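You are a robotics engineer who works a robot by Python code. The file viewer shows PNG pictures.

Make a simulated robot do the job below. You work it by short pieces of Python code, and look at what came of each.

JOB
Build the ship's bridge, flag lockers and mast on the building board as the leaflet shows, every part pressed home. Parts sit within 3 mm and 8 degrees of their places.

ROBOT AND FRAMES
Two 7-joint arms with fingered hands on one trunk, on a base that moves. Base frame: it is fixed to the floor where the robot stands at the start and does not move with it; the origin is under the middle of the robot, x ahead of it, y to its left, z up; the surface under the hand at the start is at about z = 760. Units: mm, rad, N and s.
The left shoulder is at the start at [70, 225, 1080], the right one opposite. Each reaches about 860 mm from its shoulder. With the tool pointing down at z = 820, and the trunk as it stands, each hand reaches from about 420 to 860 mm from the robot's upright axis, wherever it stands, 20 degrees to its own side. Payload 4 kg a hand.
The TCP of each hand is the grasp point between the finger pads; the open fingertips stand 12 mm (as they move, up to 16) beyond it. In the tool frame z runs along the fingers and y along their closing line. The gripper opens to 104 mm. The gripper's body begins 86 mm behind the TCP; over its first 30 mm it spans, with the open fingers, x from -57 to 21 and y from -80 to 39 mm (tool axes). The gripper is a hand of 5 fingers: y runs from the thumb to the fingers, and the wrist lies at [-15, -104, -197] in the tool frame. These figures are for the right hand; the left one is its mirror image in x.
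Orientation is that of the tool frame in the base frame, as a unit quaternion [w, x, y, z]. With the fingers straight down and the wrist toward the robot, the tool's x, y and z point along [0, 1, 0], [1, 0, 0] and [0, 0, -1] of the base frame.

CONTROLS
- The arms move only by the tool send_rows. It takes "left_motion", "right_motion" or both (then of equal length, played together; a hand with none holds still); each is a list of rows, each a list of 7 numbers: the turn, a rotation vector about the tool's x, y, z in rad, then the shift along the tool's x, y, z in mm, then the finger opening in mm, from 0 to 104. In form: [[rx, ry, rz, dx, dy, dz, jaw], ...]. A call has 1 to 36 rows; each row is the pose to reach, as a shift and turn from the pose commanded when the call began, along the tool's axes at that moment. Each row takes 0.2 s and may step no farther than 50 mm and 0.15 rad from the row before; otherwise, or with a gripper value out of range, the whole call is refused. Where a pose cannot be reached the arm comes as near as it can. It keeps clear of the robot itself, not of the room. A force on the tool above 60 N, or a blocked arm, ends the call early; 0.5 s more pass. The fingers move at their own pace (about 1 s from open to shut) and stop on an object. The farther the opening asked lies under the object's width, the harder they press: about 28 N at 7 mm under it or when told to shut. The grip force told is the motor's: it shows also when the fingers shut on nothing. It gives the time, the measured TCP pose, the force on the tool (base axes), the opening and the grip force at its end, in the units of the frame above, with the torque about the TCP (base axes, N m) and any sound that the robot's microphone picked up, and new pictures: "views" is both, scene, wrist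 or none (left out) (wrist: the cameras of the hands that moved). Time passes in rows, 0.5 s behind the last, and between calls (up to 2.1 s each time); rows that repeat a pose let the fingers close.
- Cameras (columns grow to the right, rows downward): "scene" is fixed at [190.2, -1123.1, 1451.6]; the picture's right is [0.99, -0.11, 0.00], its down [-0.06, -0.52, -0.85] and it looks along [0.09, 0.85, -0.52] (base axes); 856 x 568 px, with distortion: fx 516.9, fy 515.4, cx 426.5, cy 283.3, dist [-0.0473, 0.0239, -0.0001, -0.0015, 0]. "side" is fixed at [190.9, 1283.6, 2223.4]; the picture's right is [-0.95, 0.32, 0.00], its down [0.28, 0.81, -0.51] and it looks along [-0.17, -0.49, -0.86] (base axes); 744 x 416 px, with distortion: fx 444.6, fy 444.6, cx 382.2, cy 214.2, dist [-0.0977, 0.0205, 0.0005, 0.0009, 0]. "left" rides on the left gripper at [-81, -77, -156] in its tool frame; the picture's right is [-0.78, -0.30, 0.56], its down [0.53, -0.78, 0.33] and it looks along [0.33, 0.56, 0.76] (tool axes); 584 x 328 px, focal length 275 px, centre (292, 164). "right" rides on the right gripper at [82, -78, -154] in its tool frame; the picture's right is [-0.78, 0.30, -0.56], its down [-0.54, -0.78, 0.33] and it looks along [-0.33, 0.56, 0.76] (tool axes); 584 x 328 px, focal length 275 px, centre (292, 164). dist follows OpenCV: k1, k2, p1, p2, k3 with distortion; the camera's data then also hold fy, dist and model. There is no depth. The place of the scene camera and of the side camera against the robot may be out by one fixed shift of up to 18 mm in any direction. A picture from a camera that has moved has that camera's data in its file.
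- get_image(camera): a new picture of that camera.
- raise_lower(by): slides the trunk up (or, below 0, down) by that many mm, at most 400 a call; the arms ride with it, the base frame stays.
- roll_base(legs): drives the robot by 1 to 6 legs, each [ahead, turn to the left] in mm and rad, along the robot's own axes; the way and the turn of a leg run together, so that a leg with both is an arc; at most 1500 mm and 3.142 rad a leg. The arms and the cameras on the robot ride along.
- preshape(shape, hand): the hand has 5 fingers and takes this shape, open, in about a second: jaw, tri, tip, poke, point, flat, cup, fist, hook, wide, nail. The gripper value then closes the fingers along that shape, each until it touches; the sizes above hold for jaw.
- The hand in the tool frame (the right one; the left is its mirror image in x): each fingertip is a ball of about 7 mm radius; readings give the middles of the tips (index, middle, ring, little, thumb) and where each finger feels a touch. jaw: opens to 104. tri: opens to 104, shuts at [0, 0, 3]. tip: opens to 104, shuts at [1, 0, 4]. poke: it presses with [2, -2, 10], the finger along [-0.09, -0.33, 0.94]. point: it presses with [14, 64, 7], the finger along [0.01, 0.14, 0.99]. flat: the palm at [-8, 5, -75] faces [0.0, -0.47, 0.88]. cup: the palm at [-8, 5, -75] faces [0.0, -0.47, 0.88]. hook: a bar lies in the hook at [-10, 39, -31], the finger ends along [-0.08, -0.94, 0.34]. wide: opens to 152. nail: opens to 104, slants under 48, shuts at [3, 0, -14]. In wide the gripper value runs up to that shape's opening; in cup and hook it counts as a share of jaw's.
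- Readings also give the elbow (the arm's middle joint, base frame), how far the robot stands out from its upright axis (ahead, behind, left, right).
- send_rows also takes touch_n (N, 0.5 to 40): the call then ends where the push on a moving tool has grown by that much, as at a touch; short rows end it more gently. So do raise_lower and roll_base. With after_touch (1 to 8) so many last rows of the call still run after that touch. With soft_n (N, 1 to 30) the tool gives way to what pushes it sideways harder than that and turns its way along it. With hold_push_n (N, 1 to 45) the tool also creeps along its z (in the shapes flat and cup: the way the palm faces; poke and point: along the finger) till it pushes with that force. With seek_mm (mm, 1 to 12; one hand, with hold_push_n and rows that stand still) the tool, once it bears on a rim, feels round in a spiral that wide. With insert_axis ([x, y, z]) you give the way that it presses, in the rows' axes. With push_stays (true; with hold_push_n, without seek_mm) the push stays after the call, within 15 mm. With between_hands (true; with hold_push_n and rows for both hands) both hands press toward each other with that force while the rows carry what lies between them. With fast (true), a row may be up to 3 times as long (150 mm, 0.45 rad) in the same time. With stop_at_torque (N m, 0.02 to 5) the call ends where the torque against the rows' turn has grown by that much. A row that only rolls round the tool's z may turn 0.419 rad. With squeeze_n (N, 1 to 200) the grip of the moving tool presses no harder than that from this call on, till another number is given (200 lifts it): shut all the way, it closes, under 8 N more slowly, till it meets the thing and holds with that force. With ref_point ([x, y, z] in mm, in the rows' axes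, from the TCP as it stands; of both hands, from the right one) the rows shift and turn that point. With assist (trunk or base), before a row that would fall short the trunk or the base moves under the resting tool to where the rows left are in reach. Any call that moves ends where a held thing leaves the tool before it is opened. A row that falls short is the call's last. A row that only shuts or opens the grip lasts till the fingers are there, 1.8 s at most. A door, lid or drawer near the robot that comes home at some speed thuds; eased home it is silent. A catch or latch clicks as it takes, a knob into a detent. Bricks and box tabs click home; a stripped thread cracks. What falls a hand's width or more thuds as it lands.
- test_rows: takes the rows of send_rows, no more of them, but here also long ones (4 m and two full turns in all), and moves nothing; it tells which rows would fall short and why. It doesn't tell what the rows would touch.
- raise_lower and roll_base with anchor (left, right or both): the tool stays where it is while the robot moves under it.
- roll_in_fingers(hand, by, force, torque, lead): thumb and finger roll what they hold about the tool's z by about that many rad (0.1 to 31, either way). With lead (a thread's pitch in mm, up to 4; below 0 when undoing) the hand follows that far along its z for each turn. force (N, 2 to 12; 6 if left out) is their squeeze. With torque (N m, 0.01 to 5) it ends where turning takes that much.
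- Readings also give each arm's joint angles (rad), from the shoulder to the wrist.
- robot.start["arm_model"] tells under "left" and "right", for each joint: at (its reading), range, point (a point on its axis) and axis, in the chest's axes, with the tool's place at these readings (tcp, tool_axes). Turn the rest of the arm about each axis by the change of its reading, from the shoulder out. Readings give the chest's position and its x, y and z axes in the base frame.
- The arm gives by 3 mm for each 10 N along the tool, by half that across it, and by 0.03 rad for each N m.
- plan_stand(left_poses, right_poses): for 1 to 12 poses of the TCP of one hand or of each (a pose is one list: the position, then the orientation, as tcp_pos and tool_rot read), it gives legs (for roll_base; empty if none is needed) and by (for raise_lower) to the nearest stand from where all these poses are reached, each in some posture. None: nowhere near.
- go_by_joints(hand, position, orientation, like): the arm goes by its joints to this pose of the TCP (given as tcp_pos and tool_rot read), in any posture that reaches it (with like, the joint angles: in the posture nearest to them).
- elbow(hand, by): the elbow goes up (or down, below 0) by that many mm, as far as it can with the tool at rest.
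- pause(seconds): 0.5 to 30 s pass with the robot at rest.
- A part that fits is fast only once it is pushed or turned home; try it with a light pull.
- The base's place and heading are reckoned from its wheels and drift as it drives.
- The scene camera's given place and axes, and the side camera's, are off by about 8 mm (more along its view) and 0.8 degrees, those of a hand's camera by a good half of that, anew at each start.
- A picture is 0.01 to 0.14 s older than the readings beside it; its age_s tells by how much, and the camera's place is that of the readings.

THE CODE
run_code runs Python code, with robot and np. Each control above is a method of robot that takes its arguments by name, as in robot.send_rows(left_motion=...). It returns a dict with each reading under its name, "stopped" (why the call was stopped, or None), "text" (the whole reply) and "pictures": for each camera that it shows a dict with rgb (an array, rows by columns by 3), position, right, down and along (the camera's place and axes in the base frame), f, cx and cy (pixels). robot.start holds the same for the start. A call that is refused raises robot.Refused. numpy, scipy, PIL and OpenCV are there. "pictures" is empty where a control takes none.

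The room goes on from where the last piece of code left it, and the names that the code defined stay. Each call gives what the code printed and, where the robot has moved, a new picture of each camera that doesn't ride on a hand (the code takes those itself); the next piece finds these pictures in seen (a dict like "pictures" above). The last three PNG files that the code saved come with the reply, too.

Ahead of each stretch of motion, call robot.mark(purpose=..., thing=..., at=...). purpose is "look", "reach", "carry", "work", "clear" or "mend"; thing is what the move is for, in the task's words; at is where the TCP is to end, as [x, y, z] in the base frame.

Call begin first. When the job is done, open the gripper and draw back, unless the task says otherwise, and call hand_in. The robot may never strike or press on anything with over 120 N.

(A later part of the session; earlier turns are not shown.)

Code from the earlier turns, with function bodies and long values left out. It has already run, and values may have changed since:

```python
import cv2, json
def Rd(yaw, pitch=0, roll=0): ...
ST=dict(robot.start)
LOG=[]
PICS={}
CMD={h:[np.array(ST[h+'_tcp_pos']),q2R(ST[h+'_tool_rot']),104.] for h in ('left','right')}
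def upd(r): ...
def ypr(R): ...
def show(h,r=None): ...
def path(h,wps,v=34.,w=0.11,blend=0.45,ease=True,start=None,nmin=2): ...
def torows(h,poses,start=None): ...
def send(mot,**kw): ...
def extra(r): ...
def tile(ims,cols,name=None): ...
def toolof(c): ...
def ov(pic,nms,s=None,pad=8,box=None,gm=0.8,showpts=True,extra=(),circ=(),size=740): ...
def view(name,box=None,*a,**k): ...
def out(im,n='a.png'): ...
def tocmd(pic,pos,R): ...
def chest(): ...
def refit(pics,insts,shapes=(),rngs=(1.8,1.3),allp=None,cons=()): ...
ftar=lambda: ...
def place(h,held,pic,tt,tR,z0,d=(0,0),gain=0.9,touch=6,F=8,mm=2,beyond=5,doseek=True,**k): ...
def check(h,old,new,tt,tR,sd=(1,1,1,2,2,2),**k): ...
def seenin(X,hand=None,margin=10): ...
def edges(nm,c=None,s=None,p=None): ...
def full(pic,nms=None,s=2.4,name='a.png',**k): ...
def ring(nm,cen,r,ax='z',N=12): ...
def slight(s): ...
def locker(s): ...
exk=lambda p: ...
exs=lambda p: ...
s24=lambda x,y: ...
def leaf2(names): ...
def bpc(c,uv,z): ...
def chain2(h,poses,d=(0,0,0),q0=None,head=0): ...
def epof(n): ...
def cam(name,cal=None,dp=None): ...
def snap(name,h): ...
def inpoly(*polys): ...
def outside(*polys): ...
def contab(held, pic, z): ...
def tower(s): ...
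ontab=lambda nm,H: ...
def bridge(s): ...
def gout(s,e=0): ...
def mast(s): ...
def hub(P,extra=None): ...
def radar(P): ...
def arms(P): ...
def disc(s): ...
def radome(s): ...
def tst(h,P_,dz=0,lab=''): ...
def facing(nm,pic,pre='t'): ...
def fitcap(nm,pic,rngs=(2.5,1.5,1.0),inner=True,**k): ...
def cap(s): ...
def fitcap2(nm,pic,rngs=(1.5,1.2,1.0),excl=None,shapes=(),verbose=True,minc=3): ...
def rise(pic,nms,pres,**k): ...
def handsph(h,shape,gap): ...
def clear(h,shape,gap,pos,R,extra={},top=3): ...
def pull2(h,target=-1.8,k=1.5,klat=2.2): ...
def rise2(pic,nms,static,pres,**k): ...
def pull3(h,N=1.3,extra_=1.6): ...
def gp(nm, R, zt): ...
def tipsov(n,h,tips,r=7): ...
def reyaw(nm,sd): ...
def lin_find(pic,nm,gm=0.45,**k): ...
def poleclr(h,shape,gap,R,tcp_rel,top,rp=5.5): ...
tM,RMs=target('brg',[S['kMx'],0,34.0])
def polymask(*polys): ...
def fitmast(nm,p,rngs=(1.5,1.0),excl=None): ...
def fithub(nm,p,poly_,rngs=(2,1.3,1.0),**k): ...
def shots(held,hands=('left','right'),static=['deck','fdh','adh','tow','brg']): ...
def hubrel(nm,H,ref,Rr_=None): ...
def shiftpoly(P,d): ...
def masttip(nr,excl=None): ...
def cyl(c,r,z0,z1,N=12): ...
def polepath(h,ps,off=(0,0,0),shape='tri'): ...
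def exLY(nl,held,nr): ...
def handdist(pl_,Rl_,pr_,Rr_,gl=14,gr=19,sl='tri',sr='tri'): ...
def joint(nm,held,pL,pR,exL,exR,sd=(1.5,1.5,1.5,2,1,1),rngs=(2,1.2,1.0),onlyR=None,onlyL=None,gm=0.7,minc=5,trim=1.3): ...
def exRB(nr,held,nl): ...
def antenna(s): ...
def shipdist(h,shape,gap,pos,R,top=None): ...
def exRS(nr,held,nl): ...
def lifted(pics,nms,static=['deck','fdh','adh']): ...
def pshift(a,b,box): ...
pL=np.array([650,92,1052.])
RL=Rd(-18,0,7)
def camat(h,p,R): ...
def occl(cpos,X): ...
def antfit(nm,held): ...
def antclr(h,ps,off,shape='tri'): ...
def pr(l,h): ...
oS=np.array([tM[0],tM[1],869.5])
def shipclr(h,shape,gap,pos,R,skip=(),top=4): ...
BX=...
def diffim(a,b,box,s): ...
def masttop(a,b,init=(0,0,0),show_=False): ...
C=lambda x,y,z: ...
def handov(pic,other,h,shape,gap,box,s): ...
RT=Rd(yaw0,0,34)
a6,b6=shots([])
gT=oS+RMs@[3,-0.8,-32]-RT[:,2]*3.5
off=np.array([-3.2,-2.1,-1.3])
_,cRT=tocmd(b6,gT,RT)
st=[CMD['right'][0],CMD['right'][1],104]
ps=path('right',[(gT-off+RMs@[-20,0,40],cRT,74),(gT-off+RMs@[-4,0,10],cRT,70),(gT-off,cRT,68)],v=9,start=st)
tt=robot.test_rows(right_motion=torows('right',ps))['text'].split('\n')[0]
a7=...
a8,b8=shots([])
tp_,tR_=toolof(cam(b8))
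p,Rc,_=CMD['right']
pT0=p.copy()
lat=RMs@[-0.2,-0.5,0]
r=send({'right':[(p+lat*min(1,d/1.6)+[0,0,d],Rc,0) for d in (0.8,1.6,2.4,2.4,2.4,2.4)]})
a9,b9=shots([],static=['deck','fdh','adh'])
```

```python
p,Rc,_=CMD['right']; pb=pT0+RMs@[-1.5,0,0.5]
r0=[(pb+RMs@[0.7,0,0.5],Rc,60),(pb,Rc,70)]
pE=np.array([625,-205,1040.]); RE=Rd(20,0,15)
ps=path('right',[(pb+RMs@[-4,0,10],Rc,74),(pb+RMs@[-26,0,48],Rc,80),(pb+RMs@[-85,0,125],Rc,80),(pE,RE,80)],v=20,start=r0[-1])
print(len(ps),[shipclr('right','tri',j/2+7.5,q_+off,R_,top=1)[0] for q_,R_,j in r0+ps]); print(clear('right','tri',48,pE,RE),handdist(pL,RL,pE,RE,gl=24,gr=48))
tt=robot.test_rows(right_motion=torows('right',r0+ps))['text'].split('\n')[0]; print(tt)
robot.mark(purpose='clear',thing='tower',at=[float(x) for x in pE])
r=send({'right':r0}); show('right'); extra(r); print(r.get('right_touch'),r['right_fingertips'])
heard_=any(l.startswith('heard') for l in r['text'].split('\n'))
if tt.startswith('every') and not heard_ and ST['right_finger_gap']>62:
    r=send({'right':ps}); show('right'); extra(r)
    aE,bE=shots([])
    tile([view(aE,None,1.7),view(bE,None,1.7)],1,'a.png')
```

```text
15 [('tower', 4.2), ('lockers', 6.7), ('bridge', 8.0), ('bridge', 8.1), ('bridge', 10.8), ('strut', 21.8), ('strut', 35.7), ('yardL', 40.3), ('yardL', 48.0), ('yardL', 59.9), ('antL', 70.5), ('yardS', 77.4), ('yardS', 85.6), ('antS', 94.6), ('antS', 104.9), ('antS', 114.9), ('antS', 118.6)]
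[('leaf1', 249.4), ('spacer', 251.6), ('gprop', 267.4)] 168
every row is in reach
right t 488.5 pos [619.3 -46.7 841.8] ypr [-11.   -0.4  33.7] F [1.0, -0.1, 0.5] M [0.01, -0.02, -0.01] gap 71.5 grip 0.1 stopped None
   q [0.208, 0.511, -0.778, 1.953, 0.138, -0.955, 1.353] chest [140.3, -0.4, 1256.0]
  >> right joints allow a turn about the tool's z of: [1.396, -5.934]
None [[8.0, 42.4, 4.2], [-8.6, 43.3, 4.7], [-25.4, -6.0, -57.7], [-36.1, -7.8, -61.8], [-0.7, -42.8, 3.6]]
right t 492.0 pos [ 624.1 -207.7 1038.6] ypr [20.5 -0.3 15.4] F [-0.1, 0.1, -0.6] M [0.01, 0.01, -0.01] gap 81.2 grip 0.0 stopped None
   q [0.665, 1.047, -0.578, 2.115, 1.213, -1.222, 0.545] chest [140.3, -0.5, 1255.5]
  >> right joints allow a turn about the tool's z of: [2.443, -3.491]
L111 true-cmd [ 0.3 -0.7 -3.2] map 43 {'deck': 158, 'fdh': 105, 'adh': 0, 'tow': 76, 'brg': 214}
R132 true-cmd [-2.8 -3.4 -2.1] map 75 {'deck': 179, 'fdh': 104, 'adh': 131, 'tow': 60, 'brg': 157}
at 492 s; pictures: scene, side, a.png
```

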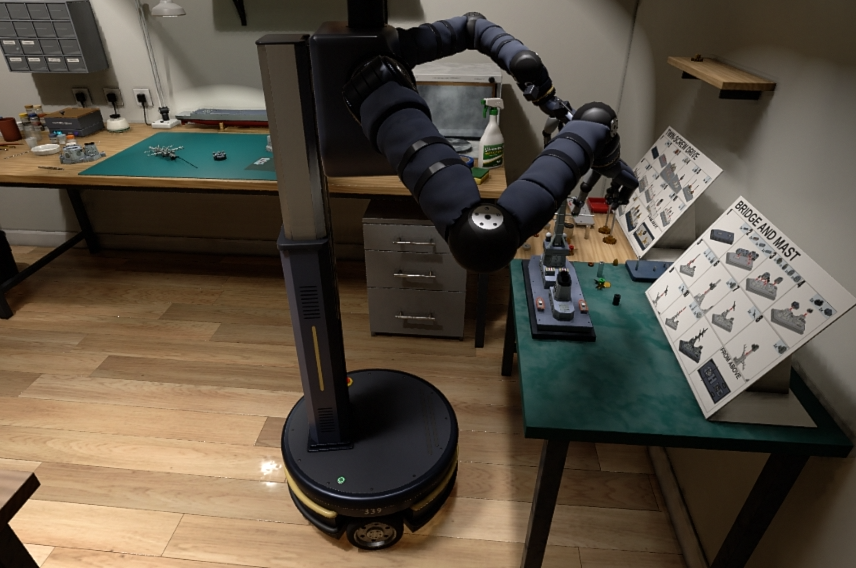

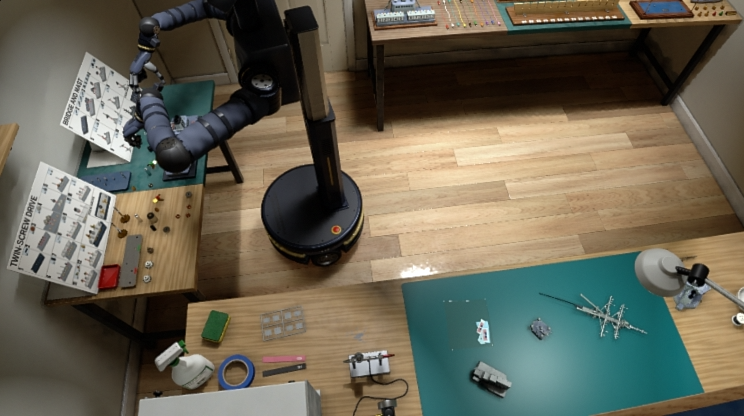

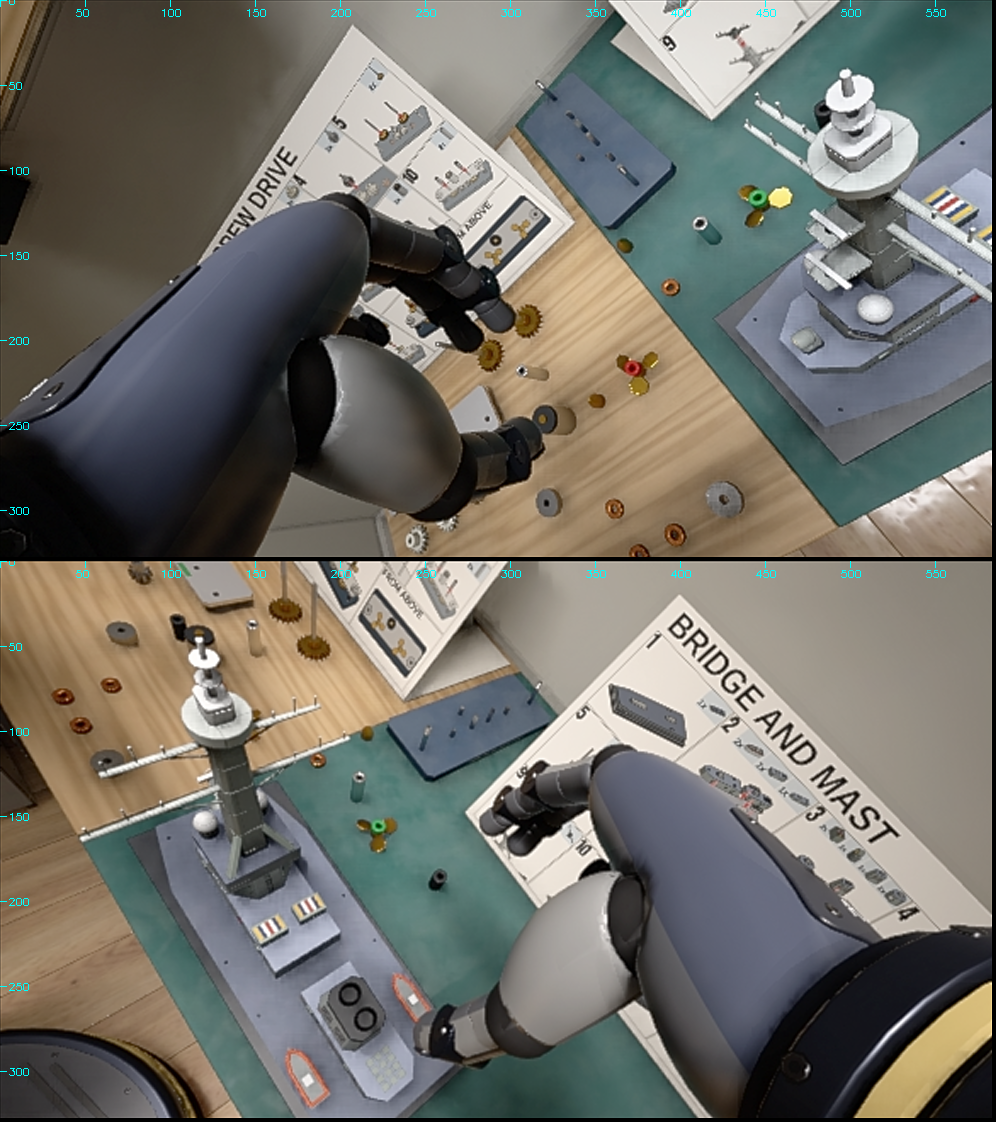

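```python
ev=[(l['time'],x) for l in LOG for x in l.get('text','').split('\n') if x.startswith('heard')]
print(len([e for e in ev if 'snap' in e[1]]),'snaps',len([e for e in ev if 'pop' in e[1]]),'pops',ev[-4:])
masttop(aE,bE)
pres=list(PICS[bE]['present'])
for nm in ['boatP','boatS','fun','cap','lkS','lkP','sl','tow','brg','radS','radP','yardL','yardS']:
    try: lifted([aE,bE],[nm])
    except Exception as e: print(nm,'not fitted',type(e).__name__)
A=np.array(view(bE,(35,35,275,328),3,gm=.75)); 
c=cam(bE); L=[e for nm in pres for kk,e in edges(nm,c).items()]
B=np.array(view(bE,(35,35,275,328),3,gm=.75,lines=L))
tile([A,B],2,'a.png')
tile([view('R119',(410,82,584,170),6),view('R129',(350,15,584,150),5)],1,'b.png')
s0=robot.start['pictures']; ims=[]
for k,bx_ in (('scene',(490,150,760,360)),('side',(30,60,250,310))):
    now=robot.get_image(camera=k)['pictures'][k]['rgb']
    for im in (s0[k]['rgb'],now): ims.append(cv2.resize(im[bx_[1]:bx_[3],bx_[0]:bx_[2]],None,fx=2.6,fy=2.6,interpolation=cv2.INTER_CUBIC))
tile(ims,2,'c.png')
```

```text
19 snaps 4 pops [(326.6, 'heard: snap'), (420.2, 'heard: pop'), (452.0, 'heard: snap'), (476.1, 'heard: snap')]
ant [-0.06, -0.27, 0.28] [-0.93, -0.44, 0.19]
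disc [-0.18, -0.4, 0.36] [0.48, -0.01, -0.11]
['L111', 'R132'] boatP [0.11, -0.22, -1.62] [-0.08, 0.36, 0.2] [0, 59]
['L111', 'R132'] boatS [0.17, -0.1, -0.32] [-0.32, 0.37, 0.62] [0, 40]
['L111', 'R132'] fun [-0.18, 0.28, 3.29] [-0.94, 0.37, 0.85] [0, 81]
['L111', 'R132'] cap [0.2, 0.03, -0.18] [-0.76, -2.15, -1.84] [0, 186]
['L111', 'R132'] lkS [-0.04, 0.14, -0.35] [-1.23, -1.16, -0.54] [92, 57]
['L111', 'R132'] lkP [0.22, 0.23, -1.97] [-0.53, -3.77, -4.25] [30, 53]
['L111', 'R132'] sl [0.53, -0.24, -0.37] [-1.74, 1.35, -0.6] [54, 4]
['L111', 'R132'] tow [0.43, 0.15, -0.8] [0.41, 0.33, -0.95] [81, 54]
['L111', 'R132'] brg [0.03, -0.17, -0.44] [0.78, -0.04, 0.29] [212, 156]
['L111', 'R132'] radS [0.3, 0.55, -0.4] [0.0, -0.48, 0.33] [6, 3]
['L111', 'R132'] radP [-0.19, 0.5, 0.47] [-0.07, -1.35, -0.73] [24, 18]
['L111', 'R132'] yardL [-0.45, 0.16, 0.33] [0.28, -0.42, -0.46] [169, 179]
['L111', 'R132'] yardS [-0.1, -0.27, 0.07] [-0.12, 0.99, 0.11] [161, 177]
at 492 s; pictures: a.png, b.png, c.png
```

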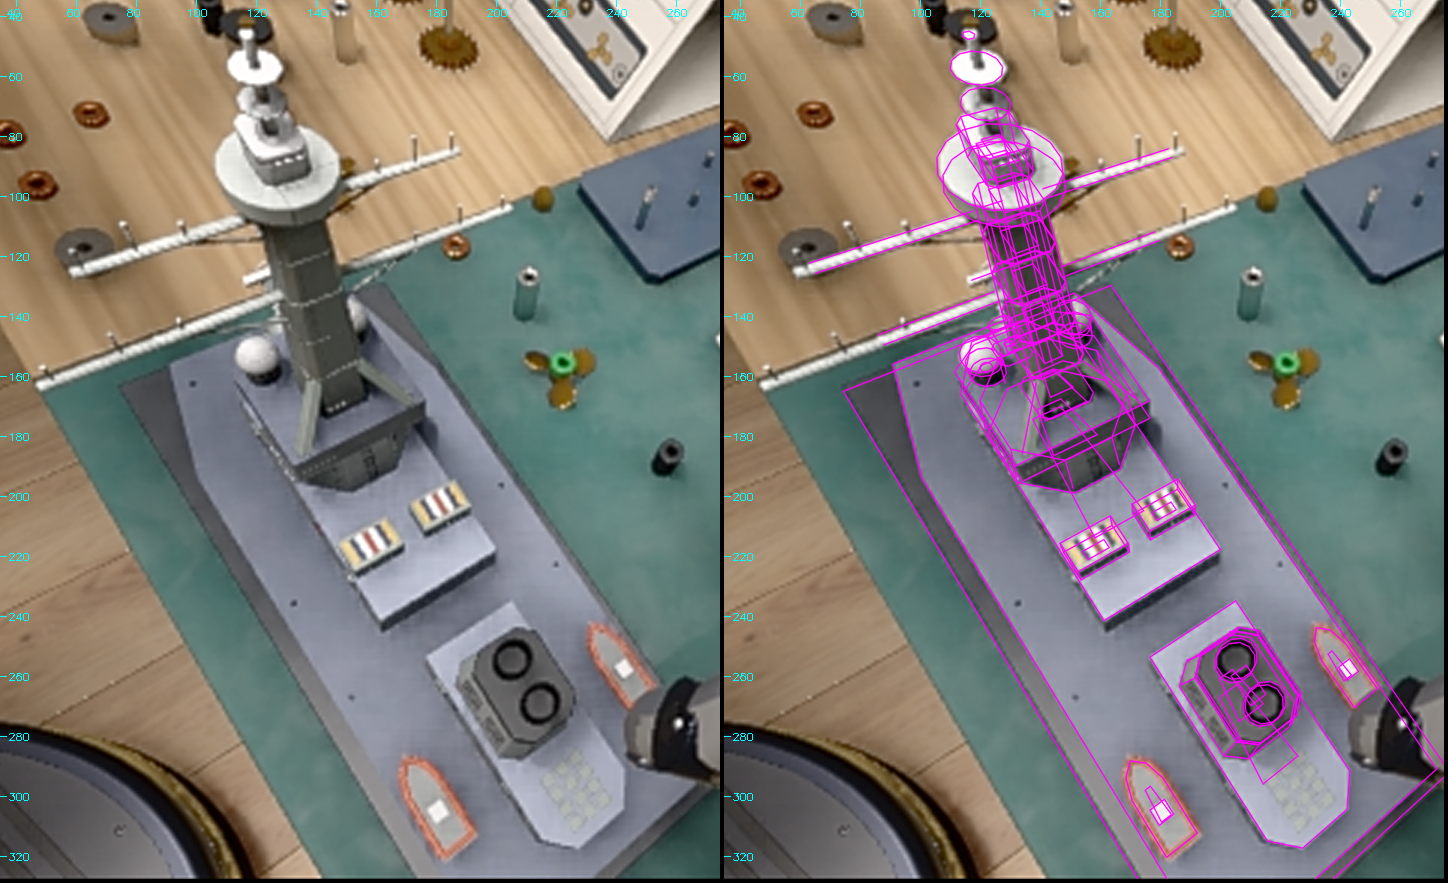

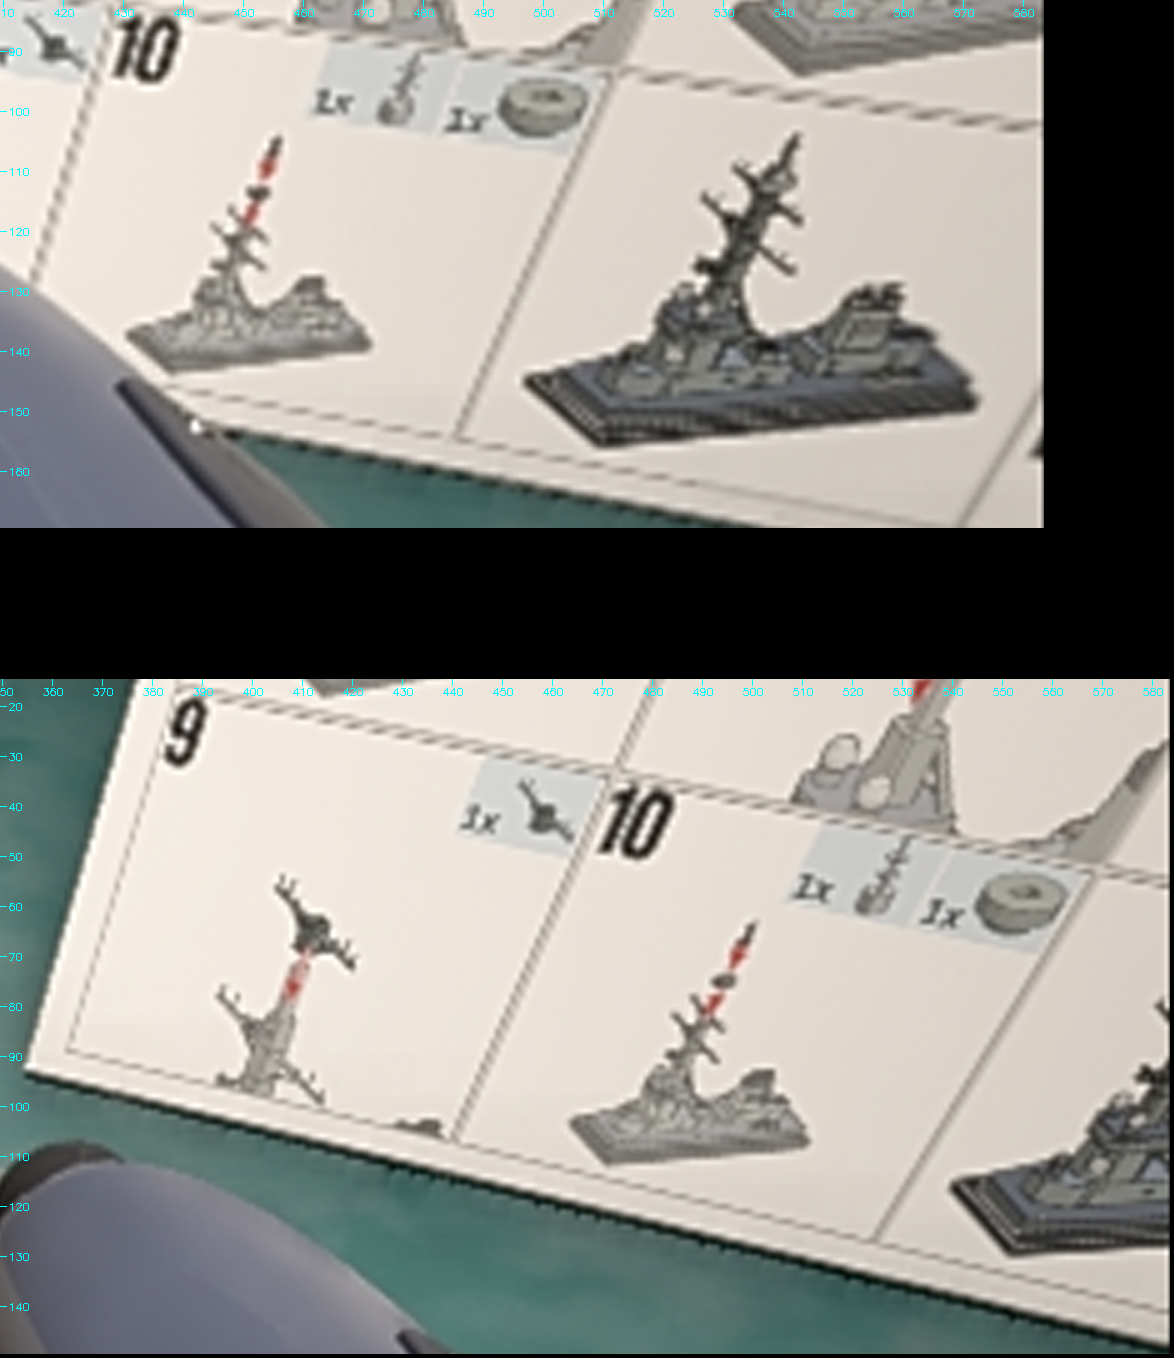

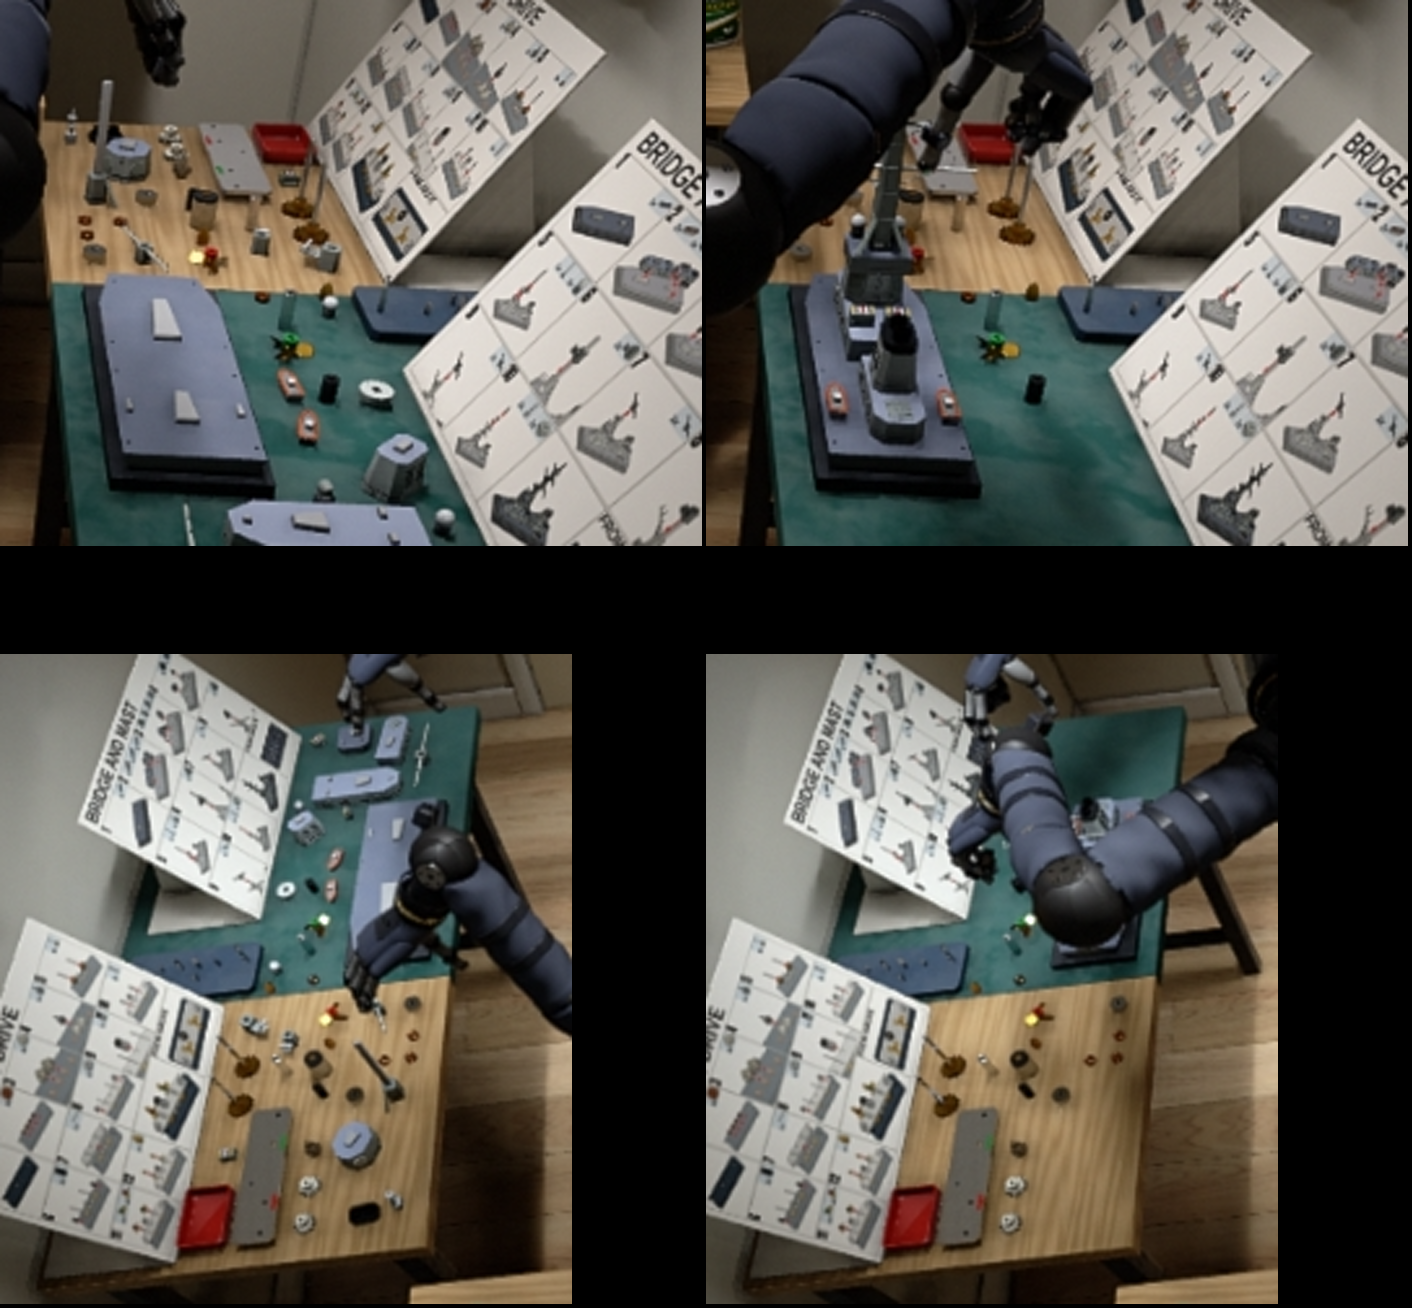

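```python
for nm in ['fun','cap','lkP','boatP','boatS']:
    lifted(['L95','R118',bE],[nm])
out(ov('L95',['fun','cap','adh','lkP','lkS','boatP'],box=(380,105,584,265),size=1200,showpts=False),'a.png')
```

```text
['L95', 'R118', 'R132'] fun [0.07, 0.17, 0.48] [-1.04, -0.21, 0.92] [131, 89, 81]
['L95', 'R118', 'R132'] cap [0.2, 0.08, 0.24] [-0.94, -1.22, -0.92] [206, 187, 185]
['L95', 'R118', 'R132'] lkP [0.02, -0.03, -0.64] [0.36, -1.13, 0.8] [75, 68, 58]
['L95', 'R118', 'R132'] boatP [0.06, -0.22, -0.79] [-0.04, 0.55, 0.94] [82, 0, 59]
['L95', 'R118', 'R132'] boatS [0.26, -0.04, -0.35] [-0.42, 0.17, 1.14] [55, 59, 40]
at 492 s; pictures: a.png
```

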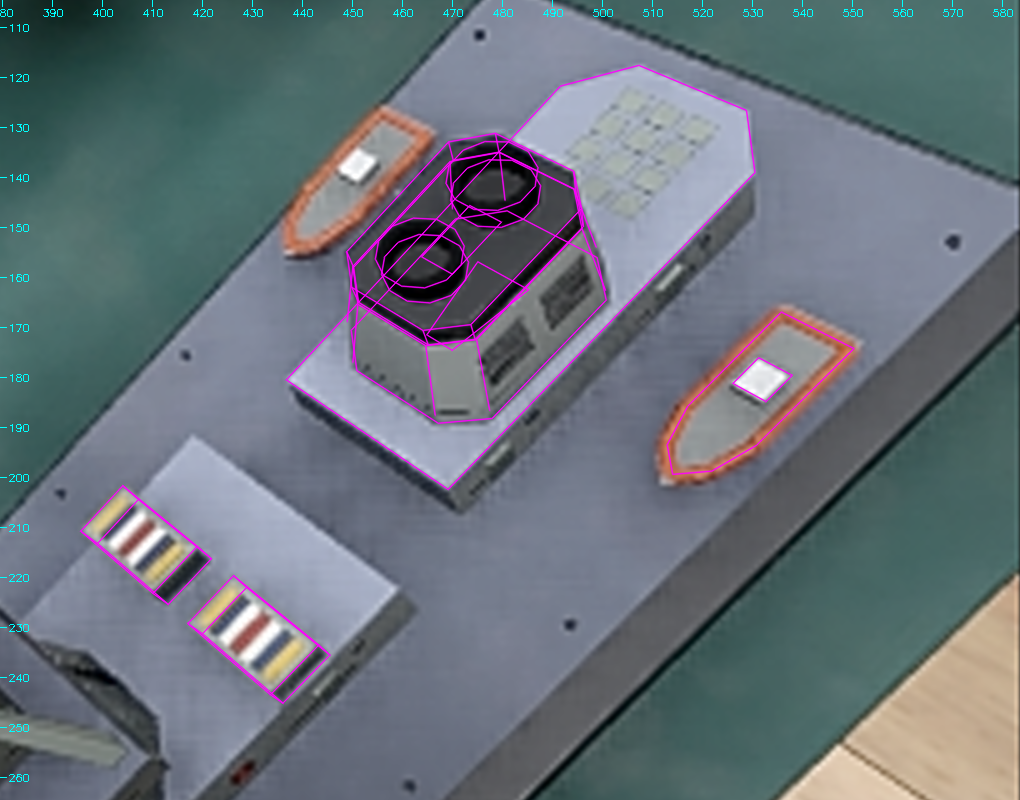

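Request:
hand_in()

```text
Handed in.
```

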